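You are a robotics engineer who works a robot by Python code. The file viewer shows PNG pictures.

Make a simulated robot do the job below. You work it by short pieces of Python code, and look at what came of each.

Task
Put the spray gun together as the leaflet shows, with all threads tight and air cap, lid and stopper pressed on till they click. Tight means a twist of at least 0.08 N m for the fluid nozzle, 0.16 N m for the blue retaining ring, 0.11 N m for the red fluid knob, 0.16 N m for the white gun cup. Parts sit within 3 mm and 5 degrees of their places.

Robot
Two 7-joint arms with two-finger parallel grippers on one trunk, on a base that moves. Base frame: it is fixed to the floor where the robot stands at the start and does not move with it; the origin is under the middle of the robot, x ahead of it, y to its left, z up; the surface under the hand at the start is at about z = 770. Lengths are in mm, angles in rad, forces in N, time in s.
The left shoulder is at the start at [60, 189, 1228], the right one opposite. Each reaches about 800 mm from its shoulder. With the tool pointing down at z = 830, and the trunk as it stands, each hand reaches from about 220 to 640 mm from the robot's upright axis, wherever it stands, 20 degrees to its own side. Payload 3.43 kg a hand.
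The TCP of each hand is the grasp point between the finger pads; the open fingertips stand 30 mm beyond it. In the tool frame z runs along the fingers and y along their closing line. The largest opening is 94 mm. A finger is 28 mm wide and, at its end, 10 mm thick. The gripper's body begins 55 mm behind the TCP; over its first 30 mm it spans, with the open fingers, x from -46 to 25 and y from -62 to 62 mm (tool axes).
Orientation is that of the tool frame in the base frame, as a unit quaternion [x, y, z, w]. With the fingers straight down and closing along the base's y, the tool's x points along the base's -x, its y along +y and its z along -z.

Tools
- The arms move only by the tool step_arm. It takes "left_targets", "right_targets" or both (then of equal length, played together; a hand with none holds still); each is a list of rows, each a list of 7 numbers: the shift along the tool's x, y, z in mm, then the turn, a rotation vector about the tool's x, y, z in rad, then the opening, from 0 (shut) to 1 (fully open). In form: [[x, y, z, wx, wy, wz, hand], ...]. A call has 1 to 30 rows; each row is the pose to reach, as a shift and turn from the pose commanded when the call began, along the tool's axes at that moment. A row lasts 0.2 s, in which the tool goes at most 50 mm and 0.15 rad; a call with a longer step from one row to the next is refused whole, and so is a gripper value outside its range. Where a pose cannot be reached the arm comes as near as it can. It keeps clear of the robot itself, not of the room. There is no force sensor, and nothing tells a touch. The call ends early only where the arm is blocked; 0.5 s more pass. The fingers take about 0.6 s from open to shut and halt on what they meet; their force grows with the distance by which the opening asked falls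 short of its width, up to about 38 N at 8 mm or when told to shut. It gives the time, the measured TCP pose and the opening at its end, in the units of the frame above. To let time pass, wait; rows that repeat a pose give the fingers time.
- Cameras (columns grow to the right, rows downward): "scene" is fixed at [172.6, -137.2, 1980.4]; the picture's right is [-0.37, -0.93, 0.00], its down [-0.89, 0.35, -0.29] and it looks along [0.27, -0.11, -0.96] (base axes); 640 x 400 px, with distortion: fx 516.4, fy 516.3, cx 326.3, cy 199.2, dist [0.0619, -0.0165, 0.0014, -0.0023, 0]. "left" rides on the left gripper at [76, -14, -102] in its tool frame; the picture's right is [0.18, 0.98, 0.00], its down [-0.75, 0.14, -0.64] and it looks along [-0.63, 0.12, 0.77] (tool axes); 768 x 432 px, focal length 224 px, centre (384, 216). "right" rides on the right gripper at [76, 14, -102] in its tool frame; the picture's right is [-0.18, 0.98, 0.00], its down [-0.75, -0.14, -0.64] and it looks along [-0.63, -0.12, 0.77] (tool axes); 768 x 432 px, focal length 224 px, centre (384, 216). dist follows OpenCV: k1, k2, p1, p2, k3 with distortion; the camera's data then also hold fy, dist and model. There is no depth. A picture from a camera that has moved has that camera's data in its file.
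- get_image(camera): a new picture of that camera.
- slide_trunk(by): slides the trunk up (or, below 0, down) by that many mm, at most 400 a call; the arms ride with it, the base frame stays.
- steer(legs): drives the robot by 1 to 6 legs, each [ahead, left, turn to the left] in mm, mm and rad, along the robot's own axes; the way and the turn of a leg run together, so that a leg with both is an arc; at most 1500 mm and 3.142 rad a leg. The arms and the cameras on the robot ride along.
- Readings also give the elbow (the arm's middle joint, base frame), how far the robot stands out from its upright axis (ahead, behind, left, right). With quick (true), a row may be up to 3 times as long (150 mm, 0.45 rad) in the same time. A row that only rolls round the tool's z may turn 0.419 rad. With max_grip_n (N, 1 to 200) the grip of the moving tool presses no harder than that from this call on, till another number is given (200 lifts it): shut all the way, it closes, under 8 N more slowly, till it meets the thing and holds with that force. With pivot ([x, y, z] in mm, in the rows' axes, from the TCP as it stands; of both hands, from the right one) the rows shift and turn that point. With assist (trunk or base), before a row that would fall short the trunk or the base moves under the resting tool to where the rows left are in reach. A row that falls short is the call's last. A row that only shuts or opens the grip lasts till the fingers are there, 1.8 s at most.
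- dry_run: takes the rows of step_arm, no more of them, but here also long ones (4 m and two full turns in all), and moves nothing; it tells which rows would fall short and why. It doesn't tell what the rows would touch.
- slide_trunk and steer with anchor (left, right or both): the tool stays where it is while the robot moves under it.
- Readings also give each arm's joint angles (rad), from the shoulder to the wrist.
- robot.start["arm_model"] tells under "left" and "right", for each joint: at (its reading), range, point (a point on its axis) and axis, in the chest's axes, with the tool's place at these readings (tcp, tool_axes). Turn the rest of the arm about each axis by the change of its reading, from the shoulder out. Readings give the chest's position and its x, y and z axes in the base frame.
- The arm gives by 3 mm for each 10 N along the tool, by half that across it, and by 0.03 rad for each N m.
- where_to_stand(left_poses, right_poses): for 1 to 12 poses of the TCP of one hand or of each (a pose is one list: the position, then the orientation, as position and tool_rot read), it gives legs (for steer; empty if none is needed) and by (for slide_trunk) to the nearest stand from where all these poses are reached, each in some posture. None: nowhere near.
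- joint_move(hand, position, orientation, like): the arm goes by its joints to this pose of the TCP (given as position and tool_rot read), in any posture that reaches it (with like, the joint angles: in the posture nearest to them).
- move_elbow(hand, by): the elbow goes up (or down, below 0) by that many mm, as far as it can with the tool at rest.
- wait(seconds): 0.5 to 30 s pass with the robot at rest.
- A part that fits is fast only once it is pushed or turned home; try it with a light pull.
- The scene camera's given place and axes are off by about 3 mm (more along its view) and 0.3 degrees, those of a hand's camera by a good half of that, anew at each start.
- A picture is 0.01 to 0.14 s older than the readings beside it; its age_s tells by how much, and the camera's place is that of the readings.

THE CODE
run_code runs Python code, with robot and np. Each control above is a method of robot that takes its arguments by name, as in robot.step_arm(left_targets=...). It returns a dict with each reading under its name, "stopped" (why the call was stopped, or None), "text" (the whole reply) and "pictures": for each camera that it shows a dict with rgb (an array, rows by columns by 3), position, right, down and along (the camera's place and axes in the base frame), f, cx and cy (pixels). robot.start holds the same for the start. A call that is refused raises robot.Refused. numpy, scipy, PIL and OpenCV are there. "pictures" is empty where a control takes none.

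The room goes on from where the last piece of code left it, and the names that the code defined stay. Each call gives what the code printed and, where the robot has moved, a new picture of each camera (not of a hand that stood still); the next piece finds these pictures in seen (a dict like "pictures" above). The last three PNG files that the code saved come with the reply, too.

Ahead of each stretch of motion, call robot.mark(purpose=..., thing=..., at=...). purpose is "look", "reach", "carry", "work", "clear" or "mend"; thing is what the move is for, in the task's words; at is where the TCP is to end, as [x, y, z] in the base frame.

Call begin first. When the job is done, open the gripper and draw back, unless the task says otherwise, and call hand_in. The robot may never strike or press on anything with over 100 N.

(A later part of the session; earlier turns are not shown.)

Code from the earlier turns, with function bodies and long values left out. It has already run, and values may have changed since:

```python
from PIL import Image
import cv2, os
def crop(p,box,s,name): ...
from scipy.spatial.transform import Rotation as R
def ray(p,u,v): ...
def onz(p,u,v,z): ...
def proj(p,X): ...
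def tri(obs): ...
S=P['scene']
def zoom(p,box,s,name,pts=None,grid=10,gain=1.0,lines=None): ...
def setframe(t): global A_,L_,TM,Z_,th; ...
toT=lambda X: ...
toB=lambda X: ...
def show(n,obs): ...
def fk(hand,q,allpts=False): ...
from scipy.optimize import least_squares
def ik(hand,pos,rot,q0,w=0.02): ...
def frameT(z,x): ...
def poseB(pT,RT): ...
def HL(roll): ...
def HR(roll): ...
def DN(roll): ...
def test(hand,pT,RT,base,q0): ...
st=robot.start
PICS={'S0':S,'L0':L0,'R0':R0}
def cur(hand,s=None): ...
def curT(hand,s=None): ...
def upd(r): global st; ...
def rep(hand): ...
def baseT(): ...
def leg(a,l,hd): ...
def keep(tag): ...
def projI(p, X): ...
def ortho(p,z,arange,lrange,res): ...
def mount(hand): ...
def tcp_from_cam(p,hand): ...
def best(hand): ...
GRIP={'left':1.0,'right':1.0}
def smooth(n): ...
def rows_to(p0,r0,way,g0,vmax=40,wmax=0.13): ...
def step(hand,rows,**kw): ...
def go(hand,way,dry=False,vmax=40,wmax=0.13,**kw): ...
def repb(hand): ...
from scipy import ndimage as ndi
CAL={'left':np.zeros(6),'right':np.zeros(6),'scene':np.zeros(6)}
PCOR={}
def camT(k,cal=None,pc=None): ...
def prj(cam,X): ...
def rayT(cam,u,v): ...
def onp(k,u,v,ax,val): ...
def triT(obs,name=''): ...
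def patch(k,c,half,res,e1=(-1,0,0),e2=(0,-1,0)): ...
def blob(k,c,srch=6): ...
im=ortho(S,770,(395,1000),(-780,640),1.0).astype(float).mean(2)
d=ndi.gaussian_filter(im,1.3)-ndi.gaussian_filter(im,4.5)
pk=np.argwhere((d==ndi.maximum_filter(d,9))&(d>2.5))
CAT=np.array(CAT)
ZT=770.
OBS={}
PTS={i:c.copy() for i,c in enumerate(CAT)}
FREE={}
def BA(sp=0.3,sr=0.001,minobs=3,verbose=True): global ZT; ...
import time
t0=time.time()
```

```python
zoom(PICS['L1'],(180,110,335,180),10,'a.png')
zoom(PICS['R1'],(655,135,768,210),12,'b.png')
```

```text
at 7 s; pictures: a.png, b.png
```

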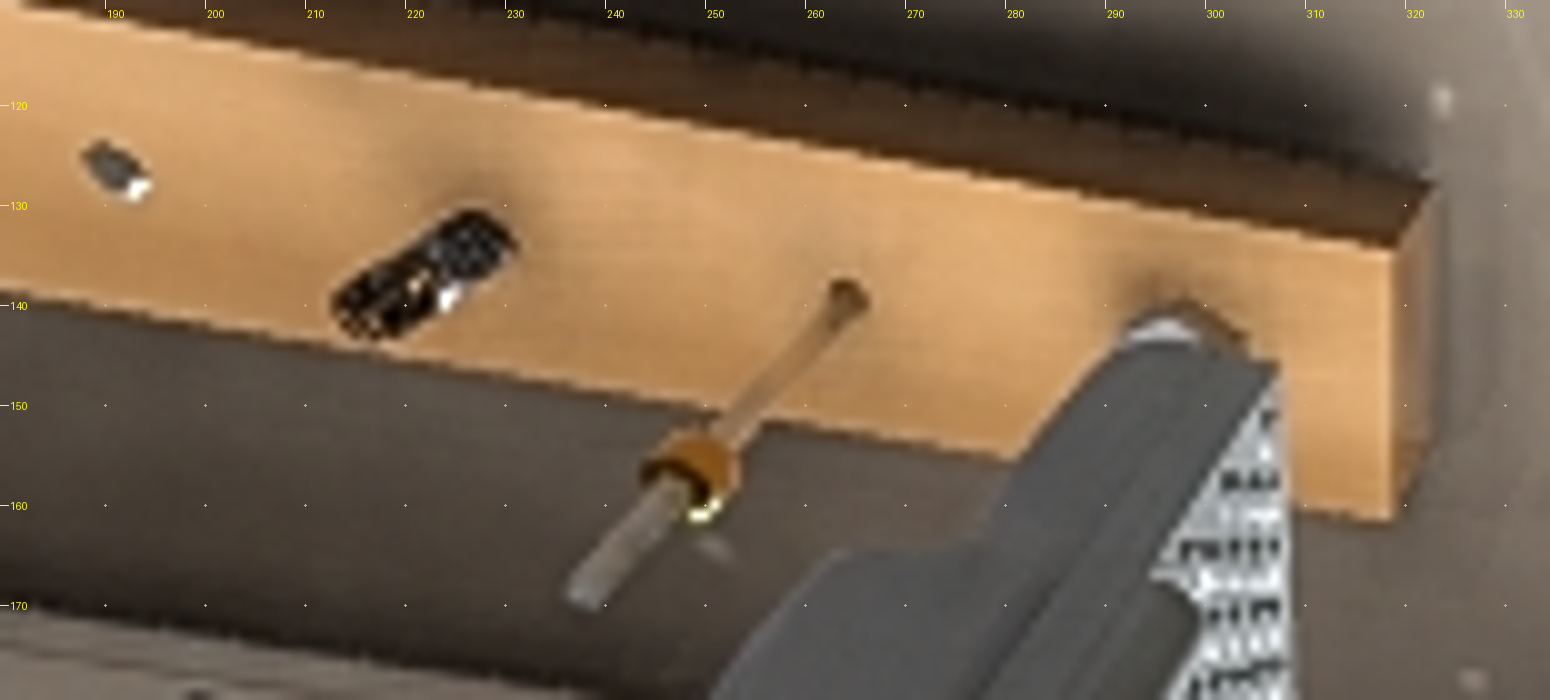

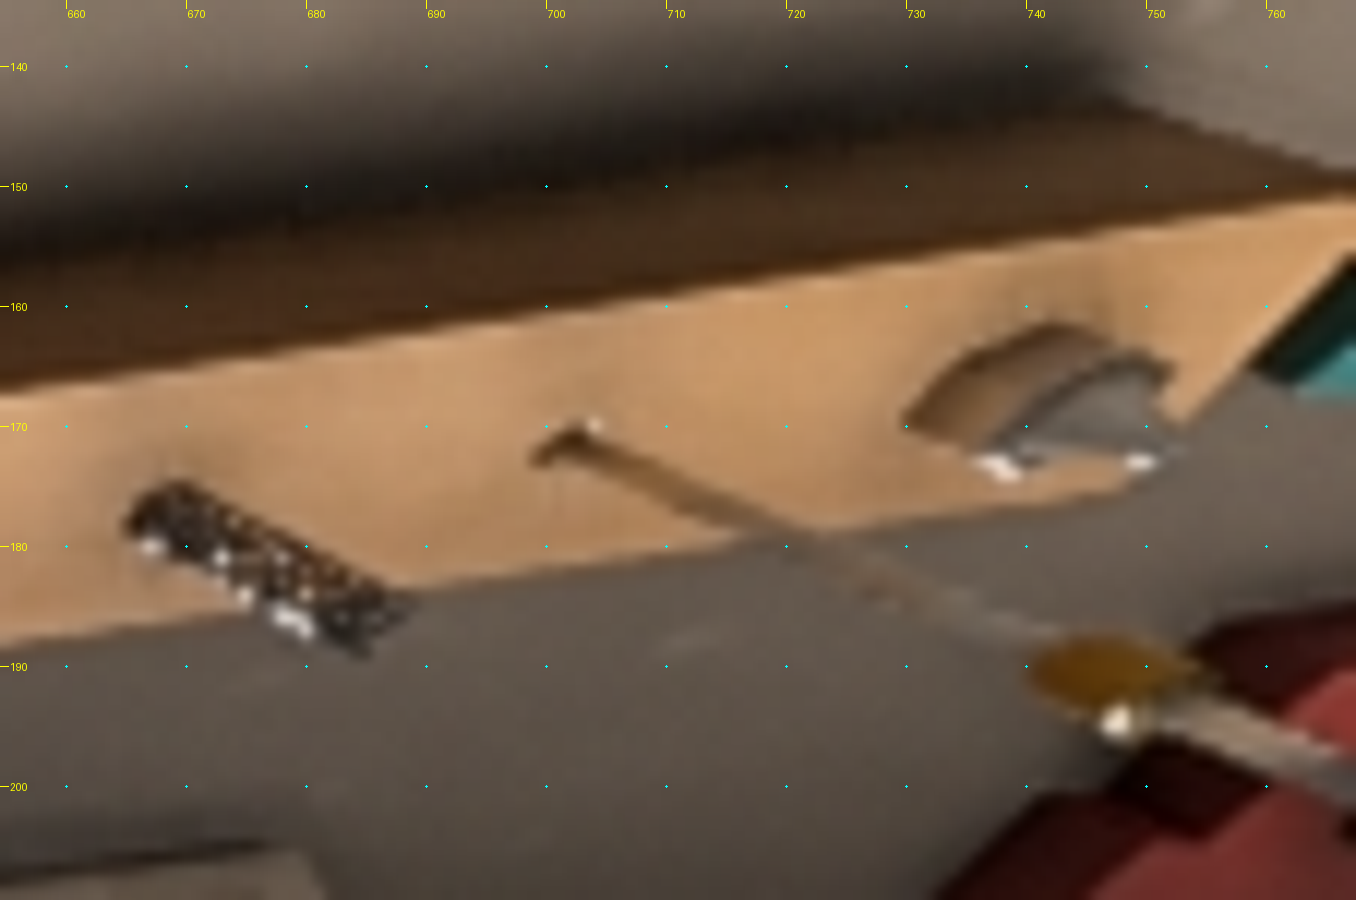

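```python
def addfree(n,obs):
    FREE[n]=triT(obs,n)
    for k,u,v in obs: OBS[(k,n)]=np.array([u,v],float)
addfree('rackNL',[('L1',319,134.2),('L2',402.3,158.8),('R0',652,246.8)])
addfree('rackFL',[('L1',318.6,161.6),('L2',358,151.6)])
addfree('nhole',[('L1',264,139.3),('L2',397.5,56.7),('R1',701.7,171.6),('R0',611.3,249.5)])
triT([('L1',238,168.8),('L2',403.6,86),('S0',181.6,151),('R0',649,285)],'needle top')
triT([('L1',247.3,158),('L2',401,74),('R1',750,192.5)],'collar top')
triT([('L1',216.2,140.6),('R1',685.3,186.3),('R0',600.5,257.5)],'spring top')
triT([('L1',227.3,133.3),('R1',667.7,177.7),('R0',592,248)],'spring base')
triT([('L2',385.5,131.3),('R1',751,172.3),('R0',637.5,258)],'nozzle tip')
zr=FREE['nhole'][2]
print([onp('L2',u,v,2,zr) for u,v in [(383,114),(393.3,115.5)]])
for z in (808,810,812):
    H=np.array([onp('L2',u,v,2,z) for u,v in [(382.5,117.7),(392.5,119),(396.5,127.5),(389,138.3),(379.3,136.3),(375.5,126)]])
    print(z,H.mean(0),np.linalg.norm(H-H.mean(0),axis=1),H[:2],np.degrees(np.arctan2(*(H-H.mean(0))[:,1::-1].T)))
print(onp('R1',730,169.6,0,657+9.3),onp('R1',738,173.5,0,657+9.3))
```

```text
rackNL [630.98 327.3  801.92] res [-0.05  0.25  0.06  0.01  0.05 -0.28]
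rackFL [675.12 327.48 802.38] res [ 0.05  0.09  0.06 -0.03]
nhole [653.88 247.1  803.32] res [-0.27  0.19  0.2   0.31 -0.44  0.1   0.11  0.15]
needle top [654.58 251.57 890.15] res [ 0.12 -0.43 -0.34 -0.16  0.31  0.71  0.62  0.4 ]
collar top [654.29 250.28 863.61] res [-0.06  0.1   0.05  0.06 -0.09 -0.  ]
spring top [654.02 196.8  832.63] res [-0.    0.15 -0.5  -0.18  0.75  0.19]
spring base [654.23 197.14 805.51] res [-0.17  0.47  0.2  -0.43 -0.24 -0.23]
nozzle tip [653.85 297.45 820.35] res [-0.02  0.03 -0.47 -0.26  0.67  0.49]
[array([657.51, 288.98, 803.32]), array([648.46, 288.57, 803.32])]
808 [653.22 298.42 808.  ] [8.86 9.22 9.36 9.93 9.66 9.21] [[657.62 290.74 808.  ]
 [648.97 290.24 808.  ]] [ -60.2  -117.43 -168.9   117.41   62.92    1.59]
810 [653.36 297.78 810.  ] [8.77 9.13 9.27 9.83 9.57 9.12] [[657.72 290.16 810.  ]
 [649.15 289.67 810.  ]] [ -60.2  -117.43 -168.9   117.41   62.92    1.59]
812 [653.5  297.13 812.  ] [8.68 9.04 9.18 9.74 9.47 9.03] [[657.82 289.59 812.  ]
 [649.34 289.1  812.  ]] [ -60.2  -117.43 -168.9   117.41   62.92    1.59]
[666.3  306.95 792.9 ] [666.3  305.3  805.45]
at 7 s; pictures: none, as the robot has not moved
```

```python
def multi(items,name,cols=2):
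    ims=[]
    for it in items:
        k,box,s=it[:3];kw=it[3] if len(it)>3 else {}
        zoom(PICS[k] if isinstance(k,str) else k,box,s,'/tmp/z.png',**kw);ims.append(Image.open('/tmp/z.png').copy())
    w=max(i.width for i in ims);h=max(i.height for i in ims);rows=(len(ims)+cols-1)//cols
    o=Image.new('RGB',(w*cols,h*rows))
    for j,i in enumerate(ims): o.paste(i,((j%cols)*w,(j//cols)*h))
    o.save(name)
g=dict(gain=1.3)
multi([('L0',(270,135,330,195),8,g),('L0',(435,160,495,220),8,g),('L2',(305,140,365,200),8,g),('L2',(400,155,460,215),8,g),('R1',(275,160,335,220),8,g),('R1',(445,135,505,195),8,g)],'a.png')
```

```text
at 7 s; pictures: z.png, a.png
```

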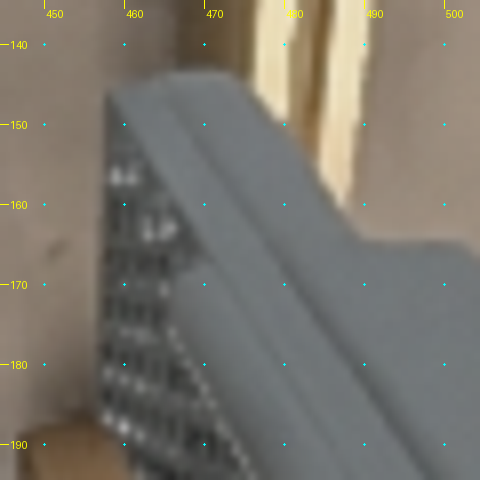

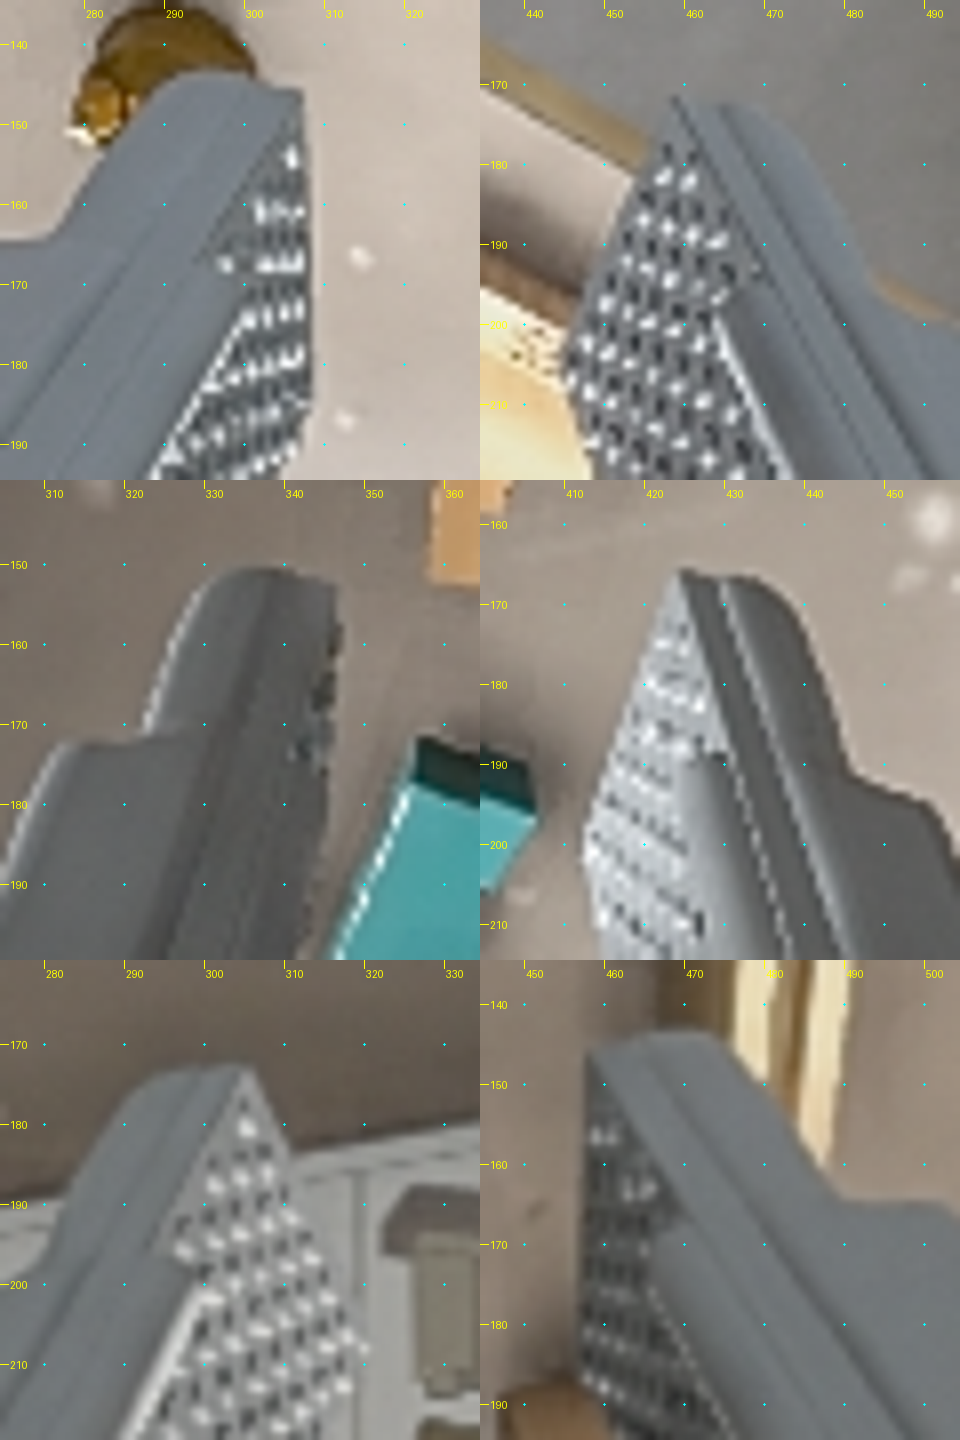

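```python
def camTool(hand,c=None):
    c=CAL[hand] if c is None else c
    mp,mR=mount(hand)
    return mp+mR@c[:3],mR@R.from_rotvec(c[3:]).as_matrix(),dict(f=224.1,cx=384.,cy=216.)
FO=[('left',14,-46.9,307.2,145.7),('left',-14,-46.9,308.7,186),('left',14,46.9,458.5,171.3),('left',-14,46.9,444.3,206),
('left',14,-23.55,346.7,152.5),('left',14,23.55,424.3,165.5),('left',-14,23.55,412.3,200.7),
('right',14,-47,305.5,172.2),('right',-14,-47,320.3,207.5),('right',14,47,457.7,146),('right',-14,47,456.7,187)]
for h,x,y,u,v in FO:
    print(h,x,y,prj(camTool(h),[x,y,30])[0]-[u,v],prj(camTool(h,np.zeros(6)),[x,y,30])[0]-[u,v],onp(camTool(h),u,v,2,30))
```

```text
left 14 -46.9 [ 1.53 -1.38] [ 4.75 -0.22] [ 12.94 -47.84  30.  ]
left -14 -46.9 [ 1.13 -2.74] [ 3.9  -1.97] [-16.4  -47.72  30.  ]
left 14 46.9 [-3.64 -1.5 ] [-1.7  -0.35] [13.4  49.68 30.  ]
left -14 46.9 [-4.1  -2.61] [-2.34 -1.81] [-15.74  50.72  30.  ]
left 14 -23.55 [ 0.59 -1.45] [ 3.48 -0.3 ] [ 12.98 -23.83  30.  ]
left 14 23.55 [-3.72 -1.67] [-1.47 -0.52] [13.3  26.26 30.  ]
left -14 23.55 [-2.88 -2.06] [-0.88 -1.27] [-15.4   26.09  30.  ]
right 14 -47 [ 4.09 -3.48] [ 4.56 -1.22] [ 12.08 -50.67  30.  ]
right -14 -47 [ 4.31 -5.07] [ 4.61 -3.29] [-17.89 -51.82  30.  ]
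right 14 47 [-1.63 -3.23] [-2.49 -0.55] [11.75 48.02 30.  ]
right -14 47 [-1.44 -5.07] [-2.16 -2.99] [-18.37  48.06  30.  ]
at 7 s; pictures: none, as the robot has not moved
```

```python
FG=np.array([14,1.2,29.5])
def BA(sp=0.3,sr=0.001,minobs=3,verbose=True):
    global ZT,FG
    from collections import Counter
    cnt=Counter(i for (k,i) in OBS)
    ids=[i for i in PTS if cnt[i]>=minobs];fr=[n for n in FREE if cnt[n]>=2]
    use=set(ids)|set(fr)
    pics=sorted({k for (k,i) in OBS if i in use});hp=[k for k in pics if k[0]!='S']
    by={k:[i for (kk,i) in OBS if kk==k and i in use] for k in pics}
    uv={k:np.array([OBS[(k,i)] for i in by[k]]) for k in pics}
    x0=np.r_[CAL['left'],CAL['right'],CAL['scene'],ZT,FG,np.concatenate([PCOR.get(k,np.zeros(6)) for k in hp]),np.concatenate([PTS[i][:2] for i in ids]),np.concatenate([FREE[n] for n in fr]) if fr else []]
    o1=22+6*len(hp);o2=o1+2*len(ids)
    allid={i:j for j,i in enumerate(ids+fr)};idx={k:[allid[i] for i in by[k]] for k in pics}
    sc=np.r_[[1.5]*3,[0.003]*3]
    fo={h:np.array([f[1:] for f in FO if f[0]==h]) for h in ('left','right')}
    def un(x):
        cal={'left':x[:6],'right':x[6:12],'scene':x[12:18]}
        pc={k:x[22+6*j:28+6*j] for j,k in enumerate(hp)}
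        X=np.vstack([np.c_[x[o1:o2].reshape(-1,2),np.full(len(ids),x[18])],x[o2:].reshape(-1,3)])
        return cal,pc,X
    W={}
    base={k:camT(PICS[k],np.zeros(6),np.zeros(6)) for k in pics}
    def cam(k,c,pc):
        o,C,p=base[k]
        if pc is not None: o=o+pc[:3];C=cv2.Rodrigues(pc[3:])[0]@C
        return o+C@c[:3],C@cv2.Rodrigues(c[3:])[0],p
    def res(x,raw=False):
        cal,pc,X=un(x);out={}
        for k in pics: out[k]=prj(cam(k,cal[PICS[k]['hand']],pc.get(k)),X[idx[k]])-uv[k]
        if raw: return out
        fr_=[]
        for h,F in fo.items():
            Xf=np.c_[np.sign(F[:,0])*x[19],F[:,1]+np.sign(F[:,1])*x[20],np.full(len(F),x[21])]
            fr_.append((prj(camTool(h,cal[h]),Xf)-F[:,2:]).ravel()/0.7)
        return np.concatenate([(out[k]*W[k][:,None]).ravel()/0.25 for k in pics]+fr_+[(x[19:22]-[14,1,30])/[0.5,2,1],x[:6]/sc,x[6:12]/sc,x[12:18]/np.r_[3,3,6,[0.005]*3],[(x[18]-770)/5]]+[pc[k]/np.r_[[sp]*3,[sr]*3] for k in hp])
    x=x0;xs=np.r_[sc,sc,sc,1,1,1,1,np.tile(sc,len(hp)),np.ones(len(x0)-o1)]
    for it,cs in enumerate((3,1.0,0.5,0.5)):
        o=res(x,True)
        for k in pics: W[k]=1/np.sqrt(1+(np.linalg.norm(o[k],axis=1)/cs)**2)
        r0=res(x);J=np.stack([(res(x+np.eye(1,len(x),j)[0]*xs[j]*1e-3)-r0)/1e-3 for j in range(len(x))],1) if it<2 or True else J
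        x=x-xs*np.linalg.solve(J.T@J+1e-6*np.eye(len(x)),J.T@r0)
    cal,pc,X=un(x);CAL.update(cal);PCOR.update(pc);ZT=x[18];FG=x[19:22]
    for i in PTS: PTS[i][2]=ZT
    for i in ids: PTS[i]=X[allid[i]].copy()
    for n in fr: FREE[n]=X[allid[n]].copy()
    sd=xs*np.sqrt(np.diag(np.linalg.inv(J.T@J+1e-6*np.eye(len(x)))))
    o=res(x,True)
    if verbose:
        for j,h in enumerate(('left','right','scene')): print(h,CAL[h][:3],CAL[h][3:]*1000,'sd',sd[6*j:6*j+3],sd[6*j+3:6*j+6]*1000)
        print('ZT',ZT,sd[18],'FG',FG)
        for k in pics: print(k,len(o[k]),'med',round(float(np.median(np.linalg.norm(o[k],axis=1))),2),(PCOR[k][:3],PCOR[k][3:]*1000) if k in PCOR else '')
    return {(k,i):e for k in pics for i,e in zip(by[k],o[k])}
E=BA(sp=0.4,sr=0.0012);print({k:v for k,v in FREE.items()})
def hexpos():
    z=FREE['rackNL'][2]+8
    return np.array([onp('L2',u,v,2,z) for u,v in [(382.5,117.7),(392.5,119),(396.5,127.5),(389,138.3),(379.3,136.3),(375.5,126)]]).mean(0)
print(hexpos());triT([('L2',385.5,131.3),('R1',751,172.3),('R0',637.5,258)],'nozzle tip')
```

```text
left [ 0.93 -0.19  2.06] [-0.01 -1.49  3.42] sd [0.25 0.54 0.78] [1.49 1.16 1.07]
right [ 0.69 -0.88  2.37] [-0.74  0.5   1.8 ] sd [0.3  0.55 0.83] [1.53 1.19 1.19]
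scene [-0.33  0.07 -1.16] [-0.41  2.15 -1.7 ] sd [2.38 2.46 1.41] [1.99 1.88 1.03]
ZT 771.389626147481 0.9103815440363042 FG [14.25  1.01 28.28]
L0 19 med 0.12 (array([ 0.5 ,  0.33, -0.07]), array([ 1.62, -0.57,  1.26]))
L1 25 med 0.07 (array([-0.29,  0.18,  0.45]), array([-0.21,  0.4 , -1.71]))
L2 20 med 0.07 (array([-0.52, -0.28, -0.58]), array([-0.85, -0.15,  0.73]))
R0 26 med 0.14 (array([-0.07,  0.01,  0.33]), array([1.01, 0.27, 0.4 ]))
R1 18 med 0.09 (array([ 0.39, -0.25, -0.14]), array([-1.02, -0.69, -1.13]))
S0 40 med 0.12 
{'rackNL': array([631.28, 326.95, 800.81]), 'rackFL': array([675.31, 327.  , 801.45]), 'nhole': array([654.01, 246.89, 801.95])}
[653.57 297.51 808.81]
nozzle tip [654.07 297.26 818.88] res [-0.05 -0.01 -0.38 -0.28  0.59  0.44]
at 7 s; pictures: none, as the robot has not moved
```

```python
def est(hand):
    p1,r1=best(hand);p2,r2=curT(hand)
    return (p1+p2)/2,r1@R.from_rotvec(0.35*R.from_matrix(r1.T@r2).as_rotvec()).as_matrix()
def toolpose(k):
    p=PICS[k];o,C,_=camT(p,np.zeros(6),PCOR.get(k));mp,mR=mount(p['hand']);rot=C@mR.T
    return o-rot@mp,rot
def go(hand,way,dry=False,vmax=40,wmax=0.13,start=None,extra=None,**kw):
    p0,r0=start if start is not None else est(hand)
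    g=GRIP[hand];W=[]
    for w in way:
        w=list(w)
        if len(w)<3 or w[2] is None: w=w[:2]+[g]+w[3:]
        g=w[2];W.append(w)
    rows=rows_to(p0,r0,W,GRIP[hand],vmax,wmax)
    if extra is not None: rows.append(rows[-1][:6]+[extra])
    if dry: print(len(rows),robot.dry_run(**{hand+'_targets':rows})['text']);return
    r=step(hand,rows,**kw);repb(hand);return r
def snap(hand,tag):
    p=robot.get_image(camera=hand)['pictures'][hand]
    k=hand[0].upper()+tag;PICS[k]=dict(p,hand=hand,st={a:b for a,b in st.items() if a!='pictures'});return k
def locate(k,srch=4,verbose=True):
    """pose correction of picture k from the table specks"""
    from collections import Counter
    cnt=Counter(i for (kk,i) in OBS if kk!=k)
    PCOR.pop(k,None);ob={}
    for i,c in PTS.items():
        if cnt[i]<3: continue
        b=blob(k,c,srch)
        if b is not None: ob[i]=prj(k,b[0])[0]
    if not ob: print(k,'no specks');return
    X=np.array([PTS[i] for i in ob]);U=np.array(list(ob.values()));w=np.ones(len(X));x=np.zeros(6)
    p=PICS[k];pr,rr=curT(p['hand'],p['st']);pc,rc=tcp_from_cam(p,p['hand'])
    x0=np.r_[(pr-pc)/2,0.35*R.from_matrix(rr@rc.T).as_rotvec()]
    for cs in (2,0.7,0.5):
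        e=np.linalg.norm(prj(camT(p,None,x),X)-U,axis=1);w=1/np.sqrt(1+(e/cs)**2)
        x=least_squares(lambda x:np.r_[((prj(camT(p,None,x),X)-U)*w[:,None]).ravel()/0.25,(x-x0)/np.r_[[0.45]*3,[0.0013]*3]],x,x_scale=np.r_[1,1,1,.003,.003,.003]).x
    PCOR[k]=x;e=np.linalg.norm(prj(k,X)-U,axis=1)
    for (i,u),ee in zip(ob.items(),e):
        if ee<1.0: OBS[(k,i)]=u
    tp,tr=toolpose(k)
    if verbose: print(k,'n',len(X),'ok',int((e<0.6).sum()),'med',round(float(np.median(e)),2),'cor',x[:3],x[3:]*1000,'tool',tp,np.round(tr[:,2],4).tolist())
NZ=np.array([653.6,297.4]);ro=np.radians(-119)
way=[([*NZ,860],DN(ro),0.33),([*NZ,831.7],DN(ro),0.3,15)]
go('left',way,start=toolpose('L2'),vmax=25)
k=snap('left','3');locate(k)
zoom(PICS[k],(300,90,470,230),7,'a.png')
```

```text
left T [652.71 299.07 832.28] rd [653.23 296.44 830.8 ] z [-0.0031, 0.0038, -1.0] x [0.4868, -0.8735, -0.0048] w 29.0 q [-0.18, 1.203, 0.304, 1.159, -0.005, 0.48, 2.253] t 8.5
L3 n 7 ok 7 med 0.24 cor [ 0.25 -1.9  -0.93] [-0.66  0.25 -0.18] tool [652.94 297.11 831.32] [-0.0033, 0.0031, -1.0]
at 8 s; pictures: scene, left, a.png
```

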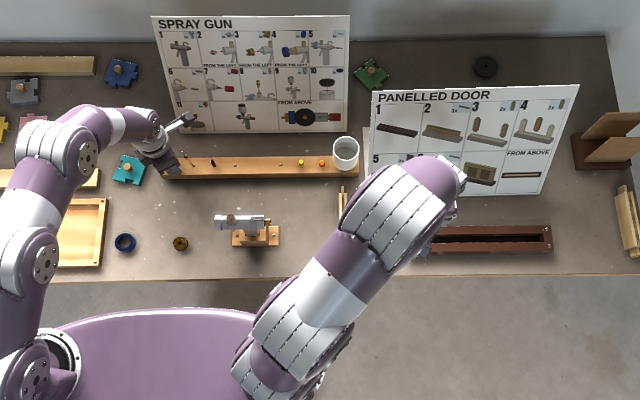

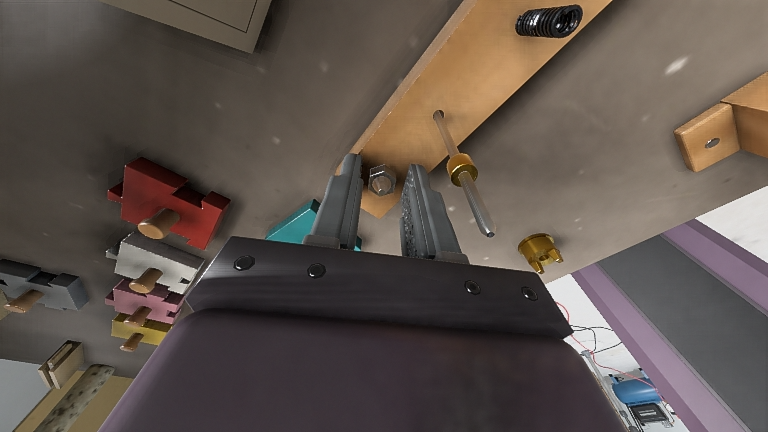

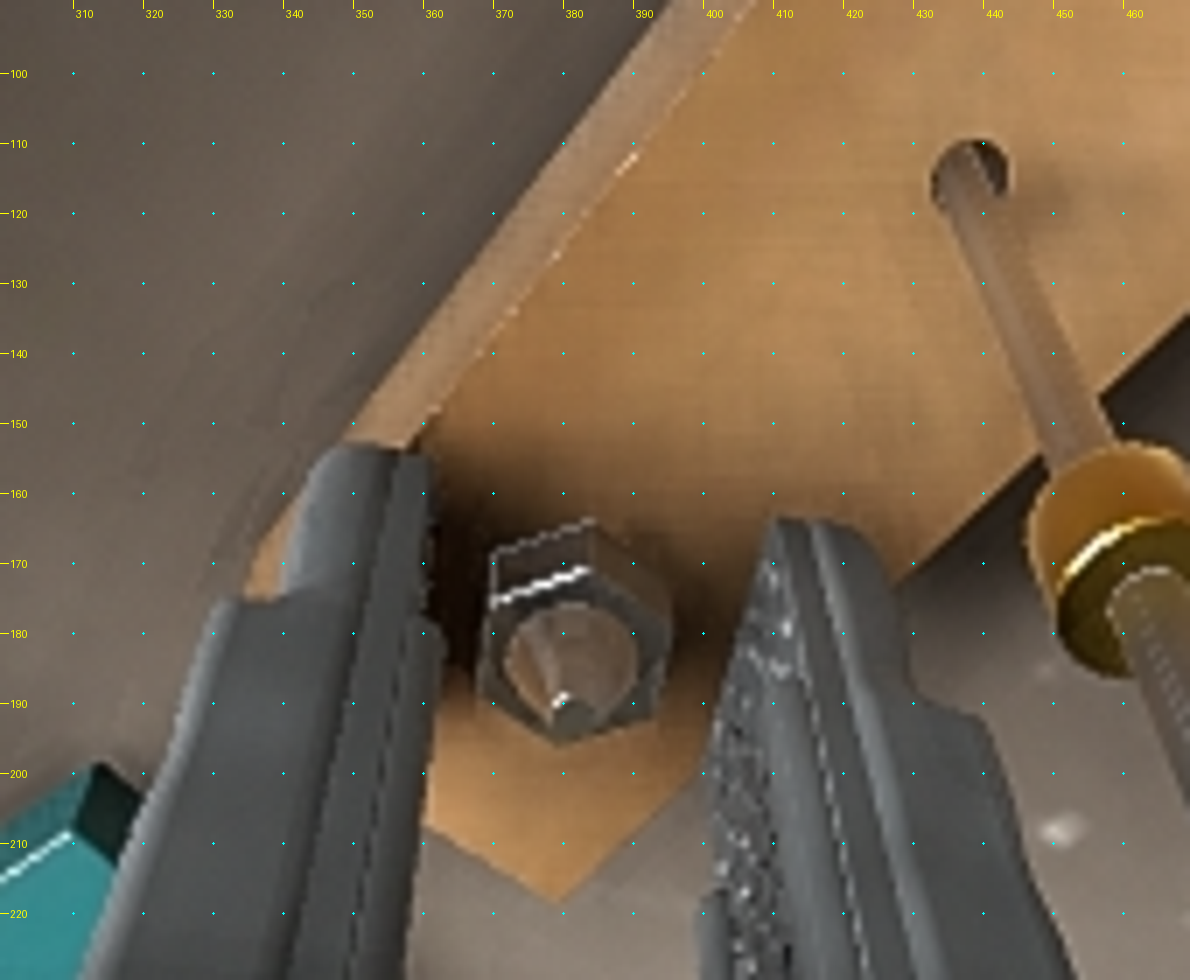

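```python
for n,u,v in (('nhole',438,115),('rackNL',379,218.7)): OBS[('L3',n)]=np.array([u,v],float)
addfree('nzv0',[('L2',382.5,117.7),('L3',383.5,170.5)])
addfree('nzb0',[('L2',383,114),('L3',384.3,163.7)])
addfree('nzc',[('L2',385.6,127.5),('L3',381,184)])
addfree('nzt',[('L2',385.5,131.3),('L3',381.2,191.3),('R1',751,172.3)])
E=BA(sp=0.7,sr=0.0012)
tp,tr=toolpose('L3');print(tp)
for n in FREE: print(n,FREE[n],tr.T@(FREE[n]-tp))
H=np.array([onp('L3',u,v,2,FREE['nzc'][2]) for u,v in [(383.5,170.5),(369.5,176),(367.5,189),(379,196),(393,191),(395.5,177.5)]])
print((H-tp)@tr,((H-tp)@tr).mean(0))
```

```text
nzv0 [657.74 289.91 807.97] res [ 0.2  -0.26 -0.22  0.12]
nzb0 [657.5  289.27 799.62] res [ 0.1  -0.14 -0.12  0.07]
nzc [654.01 296.66 811.31] res [-0.02  0.03  0.02 -0.01]
nzt [653.98 296.68 819.68] res [ 0.2  -0.34 -0.26  0.25 -0.11 -0.02]
left [ 0.95 -0.17  1.8 ] [ 0.54 -1.39  3.39] sd [0.25 0.53 0.78] [1.27 1.2  1.1 ]
right [ 0.64 -0.87  2.18] [-0.21  1.05  1.42] sd [0.3  0.55 0.83] [1.53 1.23 1.25]
scene [-0.37 -0.42 -1.75] [-0.82  2.   -2.26] sd [2.39 2.44 1.58] [1.98 1.89 1.14]
ZT 771.6812703952018 0.9208641799255267 FG [14.29  1.12 28.47]
L0 19 med 0.1 (array([0.8 , 0.94, 0.03]), array([ 1.2 , -0.19,  0.97]))
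L1 25 med 0.06 (array([-0.45,  0.49,  0.76]), array([-0.06,  0.22, -1.34]))
L2 24 med 0.11 (array([-0.98,  0.11, -0.78]), array([ 0.31, -0.04,  0.66]))
L3 13 med 0.12 (array([-0.32, -1.27, -0.66]), array([-0.97, -0.37,  0.11]))
R0 26 med 0.13 (array([0.12, 0.1 , 0.7 ]), array([ 0.85, -0.02,  0.44]))
R1 19 med 0.08 (array([ 0.81, -0.39, -0.11]), array([-0.61, -0.38, -0.96]))
S0 40 med 0.11 
[652.42 297.7  831.54]
rackNL [630.9  327.32 801.29] [-36.24   4.34  30.39]
rackFL [674.89 327.32 801.7 ] [-14.82 -34.08  29.86]
nhole [653.72 247.27 802.13] [44.79 23.39 29.27]
nzv0 [657.34 290.23 808.41] [ 9.   -0.69 23.1 ]
nzb0 [657.1  289.62 800.  ] [ 9.45 -0.18 31.5 ]
nzc [653.62 296.96 811.78] [ 1.3  -0.71 19.76]
nzt [653.57 297.   820.05] [ 1.22 -0.68 11.49]
[[10.88 -0.95 19.72]
 [ 5.62 -8.69 19.73]
 [-3.99 -8.6  19.77]
 [-8.03 -0.44 19.79]
 [-2.53  7.76 19.78]
 [ 7.48  7.19 19.74]] [ 1.57 -0.62 19.76]
at 8 s; pictures: none, as the robot has not moved
```

```python
r=step('left',[[0.6,-0.65,0,0,0,0,0.3],[0.6,-0.65,0,0,0,0,0.0]],max_grip_n=18);repb('left')
k=snap('left','4');locate(k)
zoom(PICS[k],(330,135,440,225),10,'a.png')
if 12<st['left_grip_width']<19:
    robot.mark(purpose='carry',thing='fluid nozzle',at=list(toB([483,200,910])))
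    r=step('left',[[0,0,-z,0,0,0,0] for z in (5,14,30,55,80,100)]);repb('left')
    k=snap('left','5');locate(k)
    zoom(PICS[k],(330,135,440,225),10,'b.png')
```

```text
left T [654.82 295.76 832.52] rd [653.28 296.03 830.4 ] z [0.0001, 0.007, -1.0] x [0.4884, -0.8726, -0.0061] w 18.0 q [-0.182, 1.203, 0.302, 1.155, -0.014, 0.482, 2.265] t 9.8
L4 n 8 ok 5 med 0.34 cor [-1.32  0.99 -0.85] [ 0.27  2.3  -0.08] tool [653.27 296.78 831.8 ] [-0.0022, 0.0073, -1.0]
left T [653.98 296.73 931.68] rd [654.02 297.17 929.6 ] z [-0.0017, 0.005, -1.0] x [0.4871, -0.8733, -0.0052] w 17.9 q [-0.182, 0.925, 0.302, 1.335, -0.01, 0.581, 2.262] t 11.6
L5 n 13 ok 10 med 0.12 cor [-0.07  0.32 -0.32] [0.54 1.24 0.42] tool [653.75 297.09 931.46] [-0.003, 0.0055, -1.0]
at 12 s; pictures: scene, left, a.png, b.png
```

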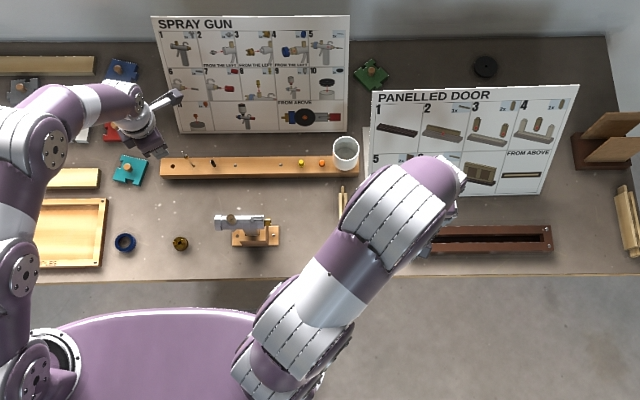

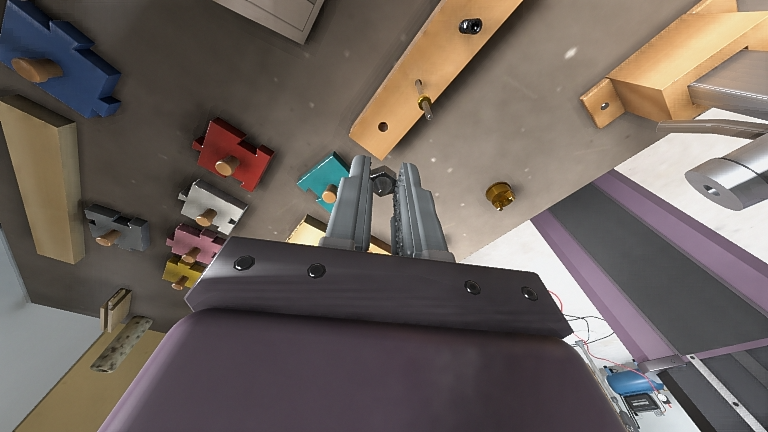

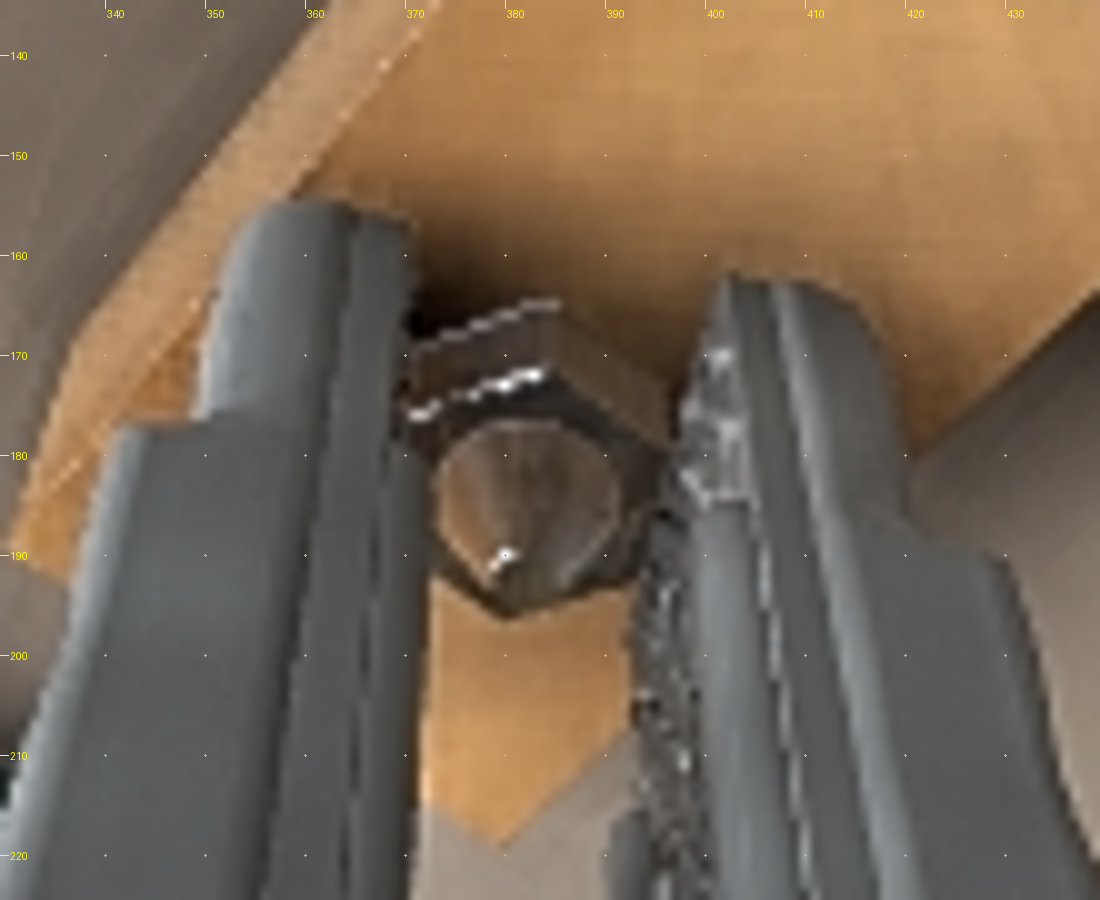

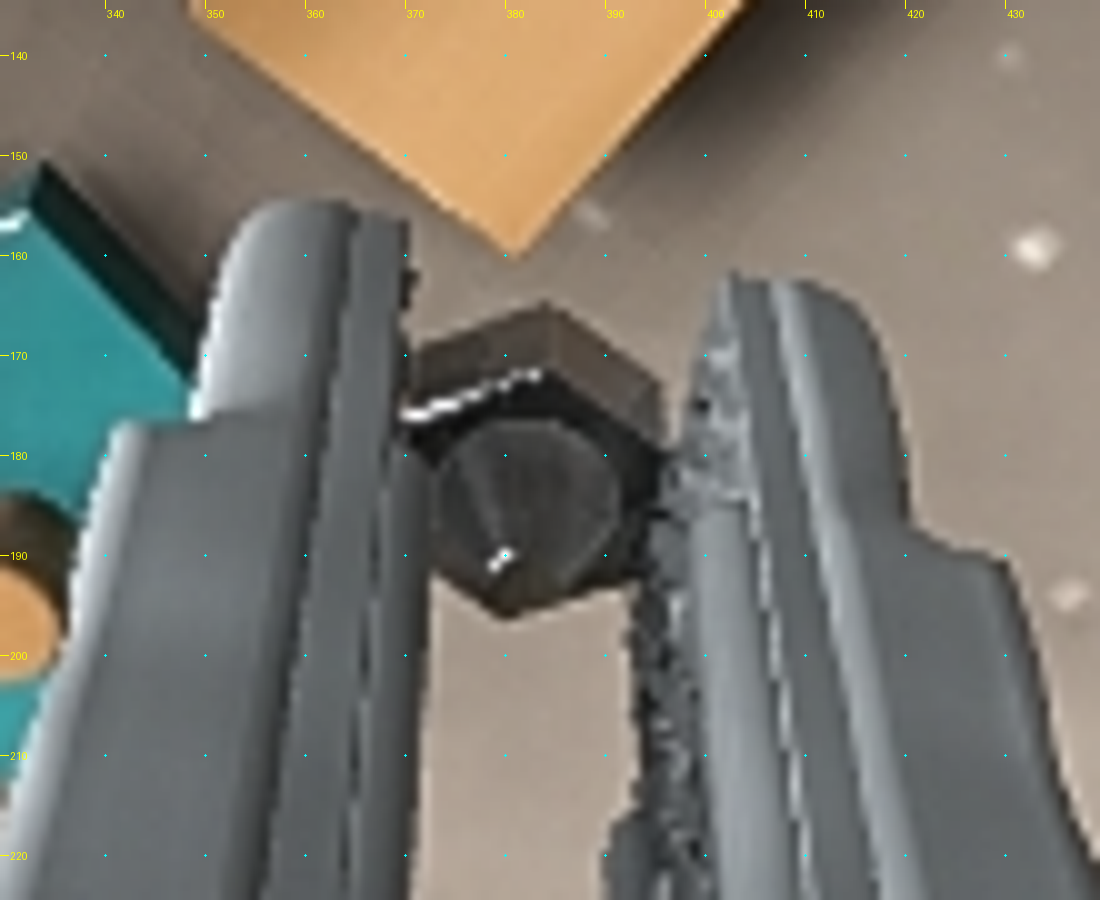

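```python
multi([('L5',(675,145,768,220),8),('L0',(110,120,200,190),8),('R1',(690,70,768,130),8),('R0',(625,175,715,240),8)],'a.png')
zoom(PICS['L5'],(0,200,220,432),5,'b.png',grid=0,gain=1.4)
```

```text
at 12 s; pictures: z.png, a.png, b.png
```

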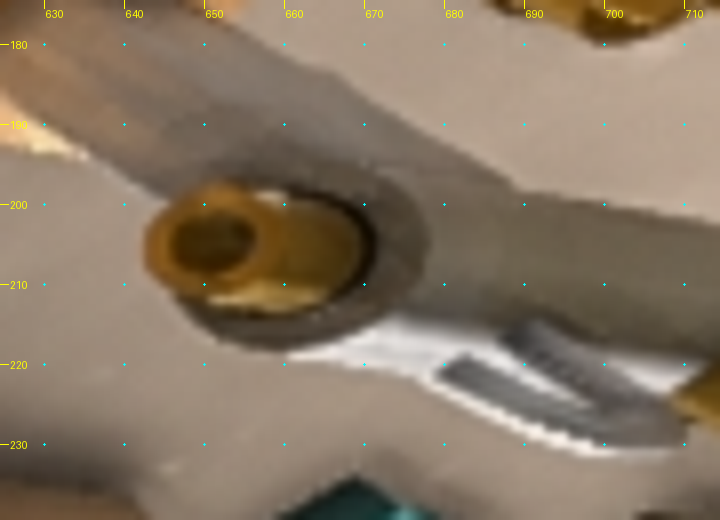

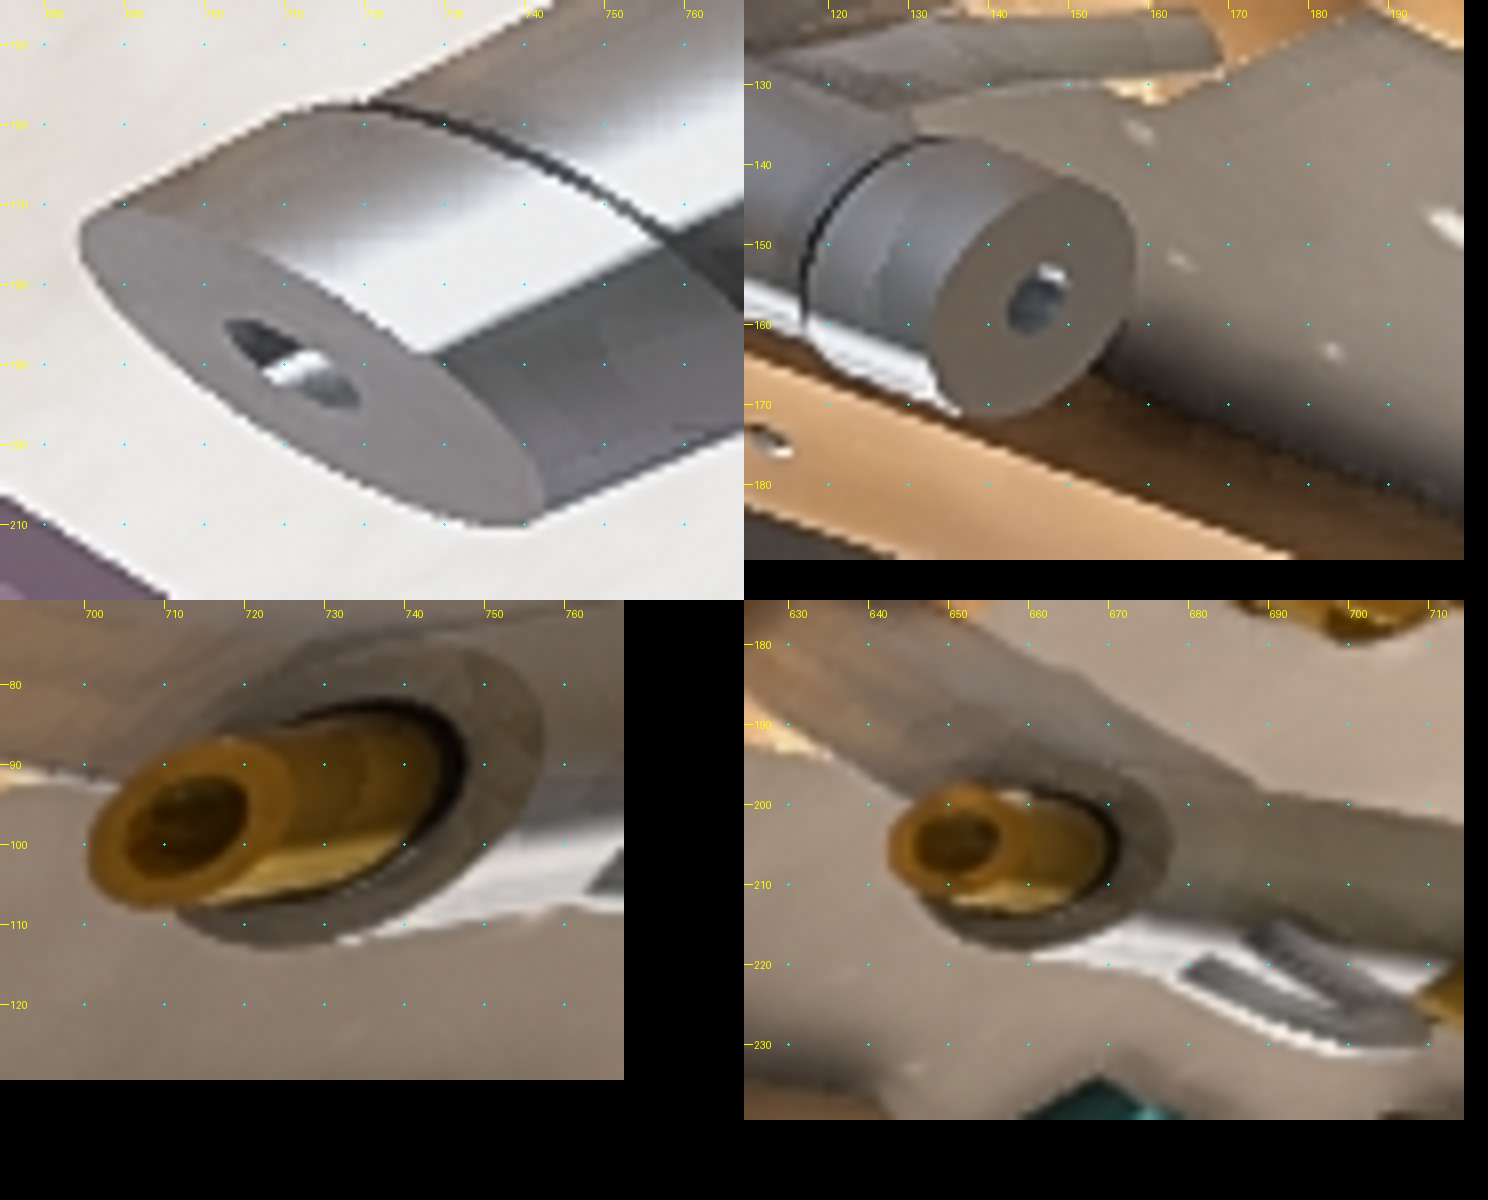

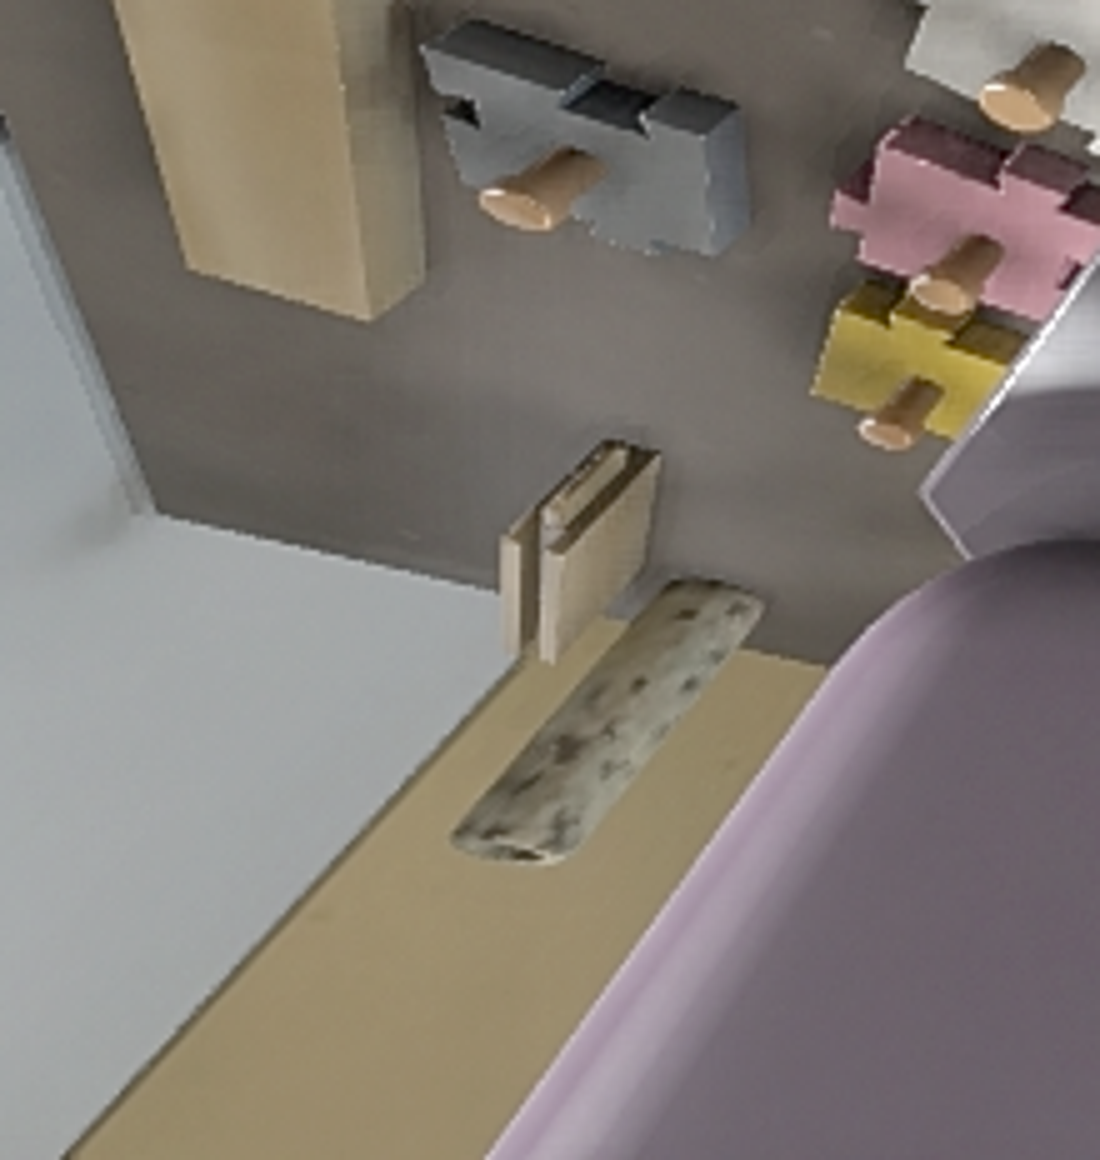

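```python
addfree('front',[('L5',710.8,189.7),('L0',146.2,156.7)])
addfree('rear',[('R1',713,97.7),('R0',651,205)])
addfree('inlet',[('L0',60.7,155.4),('R0',740,234),('S0',230.2,217.5)])
addfree('rackhole0',[('L5',382.7,127.0),('L3',381,184)]) if False else None
E=BA(sp=0.7,sr=0.0012)
def circ(c,n,r,N=72,t=None):
    n=np.array(n,float);n/=np.linalg.norm(n)
    e1=np.cross(n,[0,0,1.]) if abs(n[2])<0.9 else np.cross(n,[0,1.,0]);e1/=np.linalg.norm(e1);e2=np.cross(n,e1)
    t=np.arange(N)*2*np.pi/N if t is None else t
    return np.array(c)+r*(np.cos(t)[:,None]*e1+np.sin(t)[:,None]*e2)
def edges(k,uv,nrm,srch=2.0,minG=4):
    p=PICS[k] if isinstance(k,str) else k
    im=p['rgb'].astype(np.float32);s=np.arange(-srch-1,srch+1.01,0.1)
    Q=(uv[:,None,:]+s[None,:,None]*nrm[:,None,:]).astype(np.float32)
    tg=np.c_[-nrm[:,1],nrm[:,0]][:,None,:].astype(np.float32)
    V=sum(np.stack([ndi.map_coordinates(im[...,c],[(Q+o*tg)[...,1],(Q+o*tg)[...,0]],order=1,mode='nearest') for c in range(3)],-1) for o in (-0.6,0,0.6))/3
    G=np.linalg.norm(ndi.gaussian_filter1d(V,5,axis=1,order=1),axis=2)*10/np.sqrt(3)
    m=np.abs(s)<=srch+1e-6;Gm=np.where(m,G*(1-0.15*(s/srch)**2),0);j=Gm.argmax(1);g=G[np.arange(len(j)),j]
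    ok=(np.abs(s[j])<srch-0.05)&(g>minG)&(uv[:,0]>2)&(uv[:,1]>2)&(uv[:,0]<im.shape[1]-3)&(uv[:,1]<im.shape[0]-3)
    return uv+s[j][:,None]*nrm,ok,g
def fit(curves,x0,prior=None,srch=(2.5,1.5,1.0),minG=4,verbose=True):
    """curves(x)-> list of (pic, cam or None, Nx3 ordered points[, mask])"""
    x=np.array(x0,float)
    for sr_ in srch:
        D=[]
        for c in curves(x):
            k,cam,X=c[:3];cam=cam if cam is not None else camT(k)
            uv=prj(cam,X);t=np.gradient(uv,axis=0);t/=np.linalg.norm(t,axis=1)[:,None]+1e-9;n=np.c_[t[:,1],-t[:,0]]
            e,ok,g=edges(k,uv,n,sr_,minG)
            if len(c)>3: ok&=c[3]
            D.append((cam,e,n,ok))
        def f(x):
            r=[((prj(d[0],c[2])-d[1])*d[2]).sum(1)[d[3]]/0.3 for c,d in zip(curves(x),D)]
            if prior is not None: r.append((x-np.array(x0))/np.array(prior))
            return np.concatenate(r)
        s=least_squares(f,x,loss='soft_l1');x=s.x
    if verbose: print('fit',x,'n',[int(d[3].sum()) for d in D],'rms px',round(float(np.sqrt(np.mean(s.fun**2))*0.3),2),'sd',np.sqrt(np.diag(np.linalg.pinv(s.jac.T@s.jac))))
    return x
def showfit(curves,x,name,s=9,margin=12,gain=1.2):
    by={}
    for c in curves(x):
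        by.setdefault(c[0],[]).append(prj(c[1] if c[1] is not None else c[0],c[2]))
    it=[]
    for k,Ls in by.items():
        U=np.vstack(Ls);box=(*(U.min(0)-margin),*(U.max(0)+margin))
        it.append((k,box,min(s,760/max(box[2]-box[0],box[3]-box[1])),dict(pts=U[::2],gain=gain)))
    multi(it,name)
LY=np.array([0,1.,0])
cf=lambda x:[(k,None,circ(x[:3],LY,r)) for k in ('L0','L5') for r in x[3:5]]
xf=fit(cf,[*FREE['front'],15,4.2]);showfit(cf,xf,'a.png')
cr=lambda x:[(k,None,circ(x[:3],LY,r)) for k in ('R0','R1') for r in x[3:5]]
xr=fit(cr,[*FREE['rear'],8.5,5]);showfit(cr,xr,'b.png')
ci=lambda x:[(k,None,circ(x[:3],Z_,r)) for k in ('L0','R0') for r in x[3:5]]
xi=fit(ci,[*FREE['inlet'],8,5])
os.remove('/tmp/z.png')
```

```text
front [483.36 162.71 908.18] res [ 0.09 -0.02  0.19 -0.  ]
rear [485.12  48.82 907.51] res [ 0.01  0.16  0.06 -0.22]
inlet [484.25 125.31 945.48] res [ 0.04  0.14  0.05 -0.01  0.36  0.19]
left [ 0.94 -0.12  2.2 ] [ 0.47 -1.58  3.52] sd [0.24 0.51 0.74] [1.06 1.11 1.02]
right [ 0.68 -0.83  2.4 ] [-0.48  0.82  1.31] sd [0.3  0.54 0.81] [1.4  1.2  1.22]
scene [ 0.84  0.41 -1.19] [ 0.    1.09 -2.16] sd [2.09 2.14 1.52] [1.73 1.65 1.09]
ZT 771.4758835167573 0.8772500661758242 FG [14.24  0.97 28.24]
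L0 21 med 0.09 (array([0.93, 0.92, 0.01]), array([ 0.92, -0.13,  1.01]))
L1 25 med 0.08 (array([-0.43,  0.47,  0.81]), array([-0.14,  0.2 , -1.23]))
L2 24 med 0.09 (array([-0.64, -0.21, -0.67]), array([ 0.2 , -0.2 ,  0.85]))
L3 13 med 0.12 (array([ 0.19, -1.54, -0.52]), array([-1.14, -0.62,  0.32]))
L4 6 med 0.08 (array([-1.14,  0.72, -0.51]), array([ 0. ,  0.9, -1. ]))
L5 13 med 0.07 (array([0.19, 0.02, 0.25]), array([ 0.35, -0.13,  0.35]))
R0 28 med 0.13 (array([0.01, 0.1 , 0.69]), array([ 0.7 , -0.33,  0.44]))
R1 20 med 0.09 (array([ 0.92, -0.43, -0.09]), array([-0.41, -0.18, -0.97]))
S0 41 med 0.1 
fit [483.99 162.96 908.65  16.93   4.7 ] n [67, 52, 68, 70] rms px 0.28 sd [0.05 0.02 0.04 0.03 0.03]
fit [485.18  47.88 907.87   8.42   4.96] n [62, 72, 69, 72] rms px 0.2 sd [0.11 0.31 0.23 0.03 0.02]
fit [484.43 125.81 945.56   8.57   4.89] n [65, 72, 54, 57] rms px 0.28 sd [0.04 0.04 0.03 0.04 0.03]
at 12 s; pictures: a.png, b.png
```

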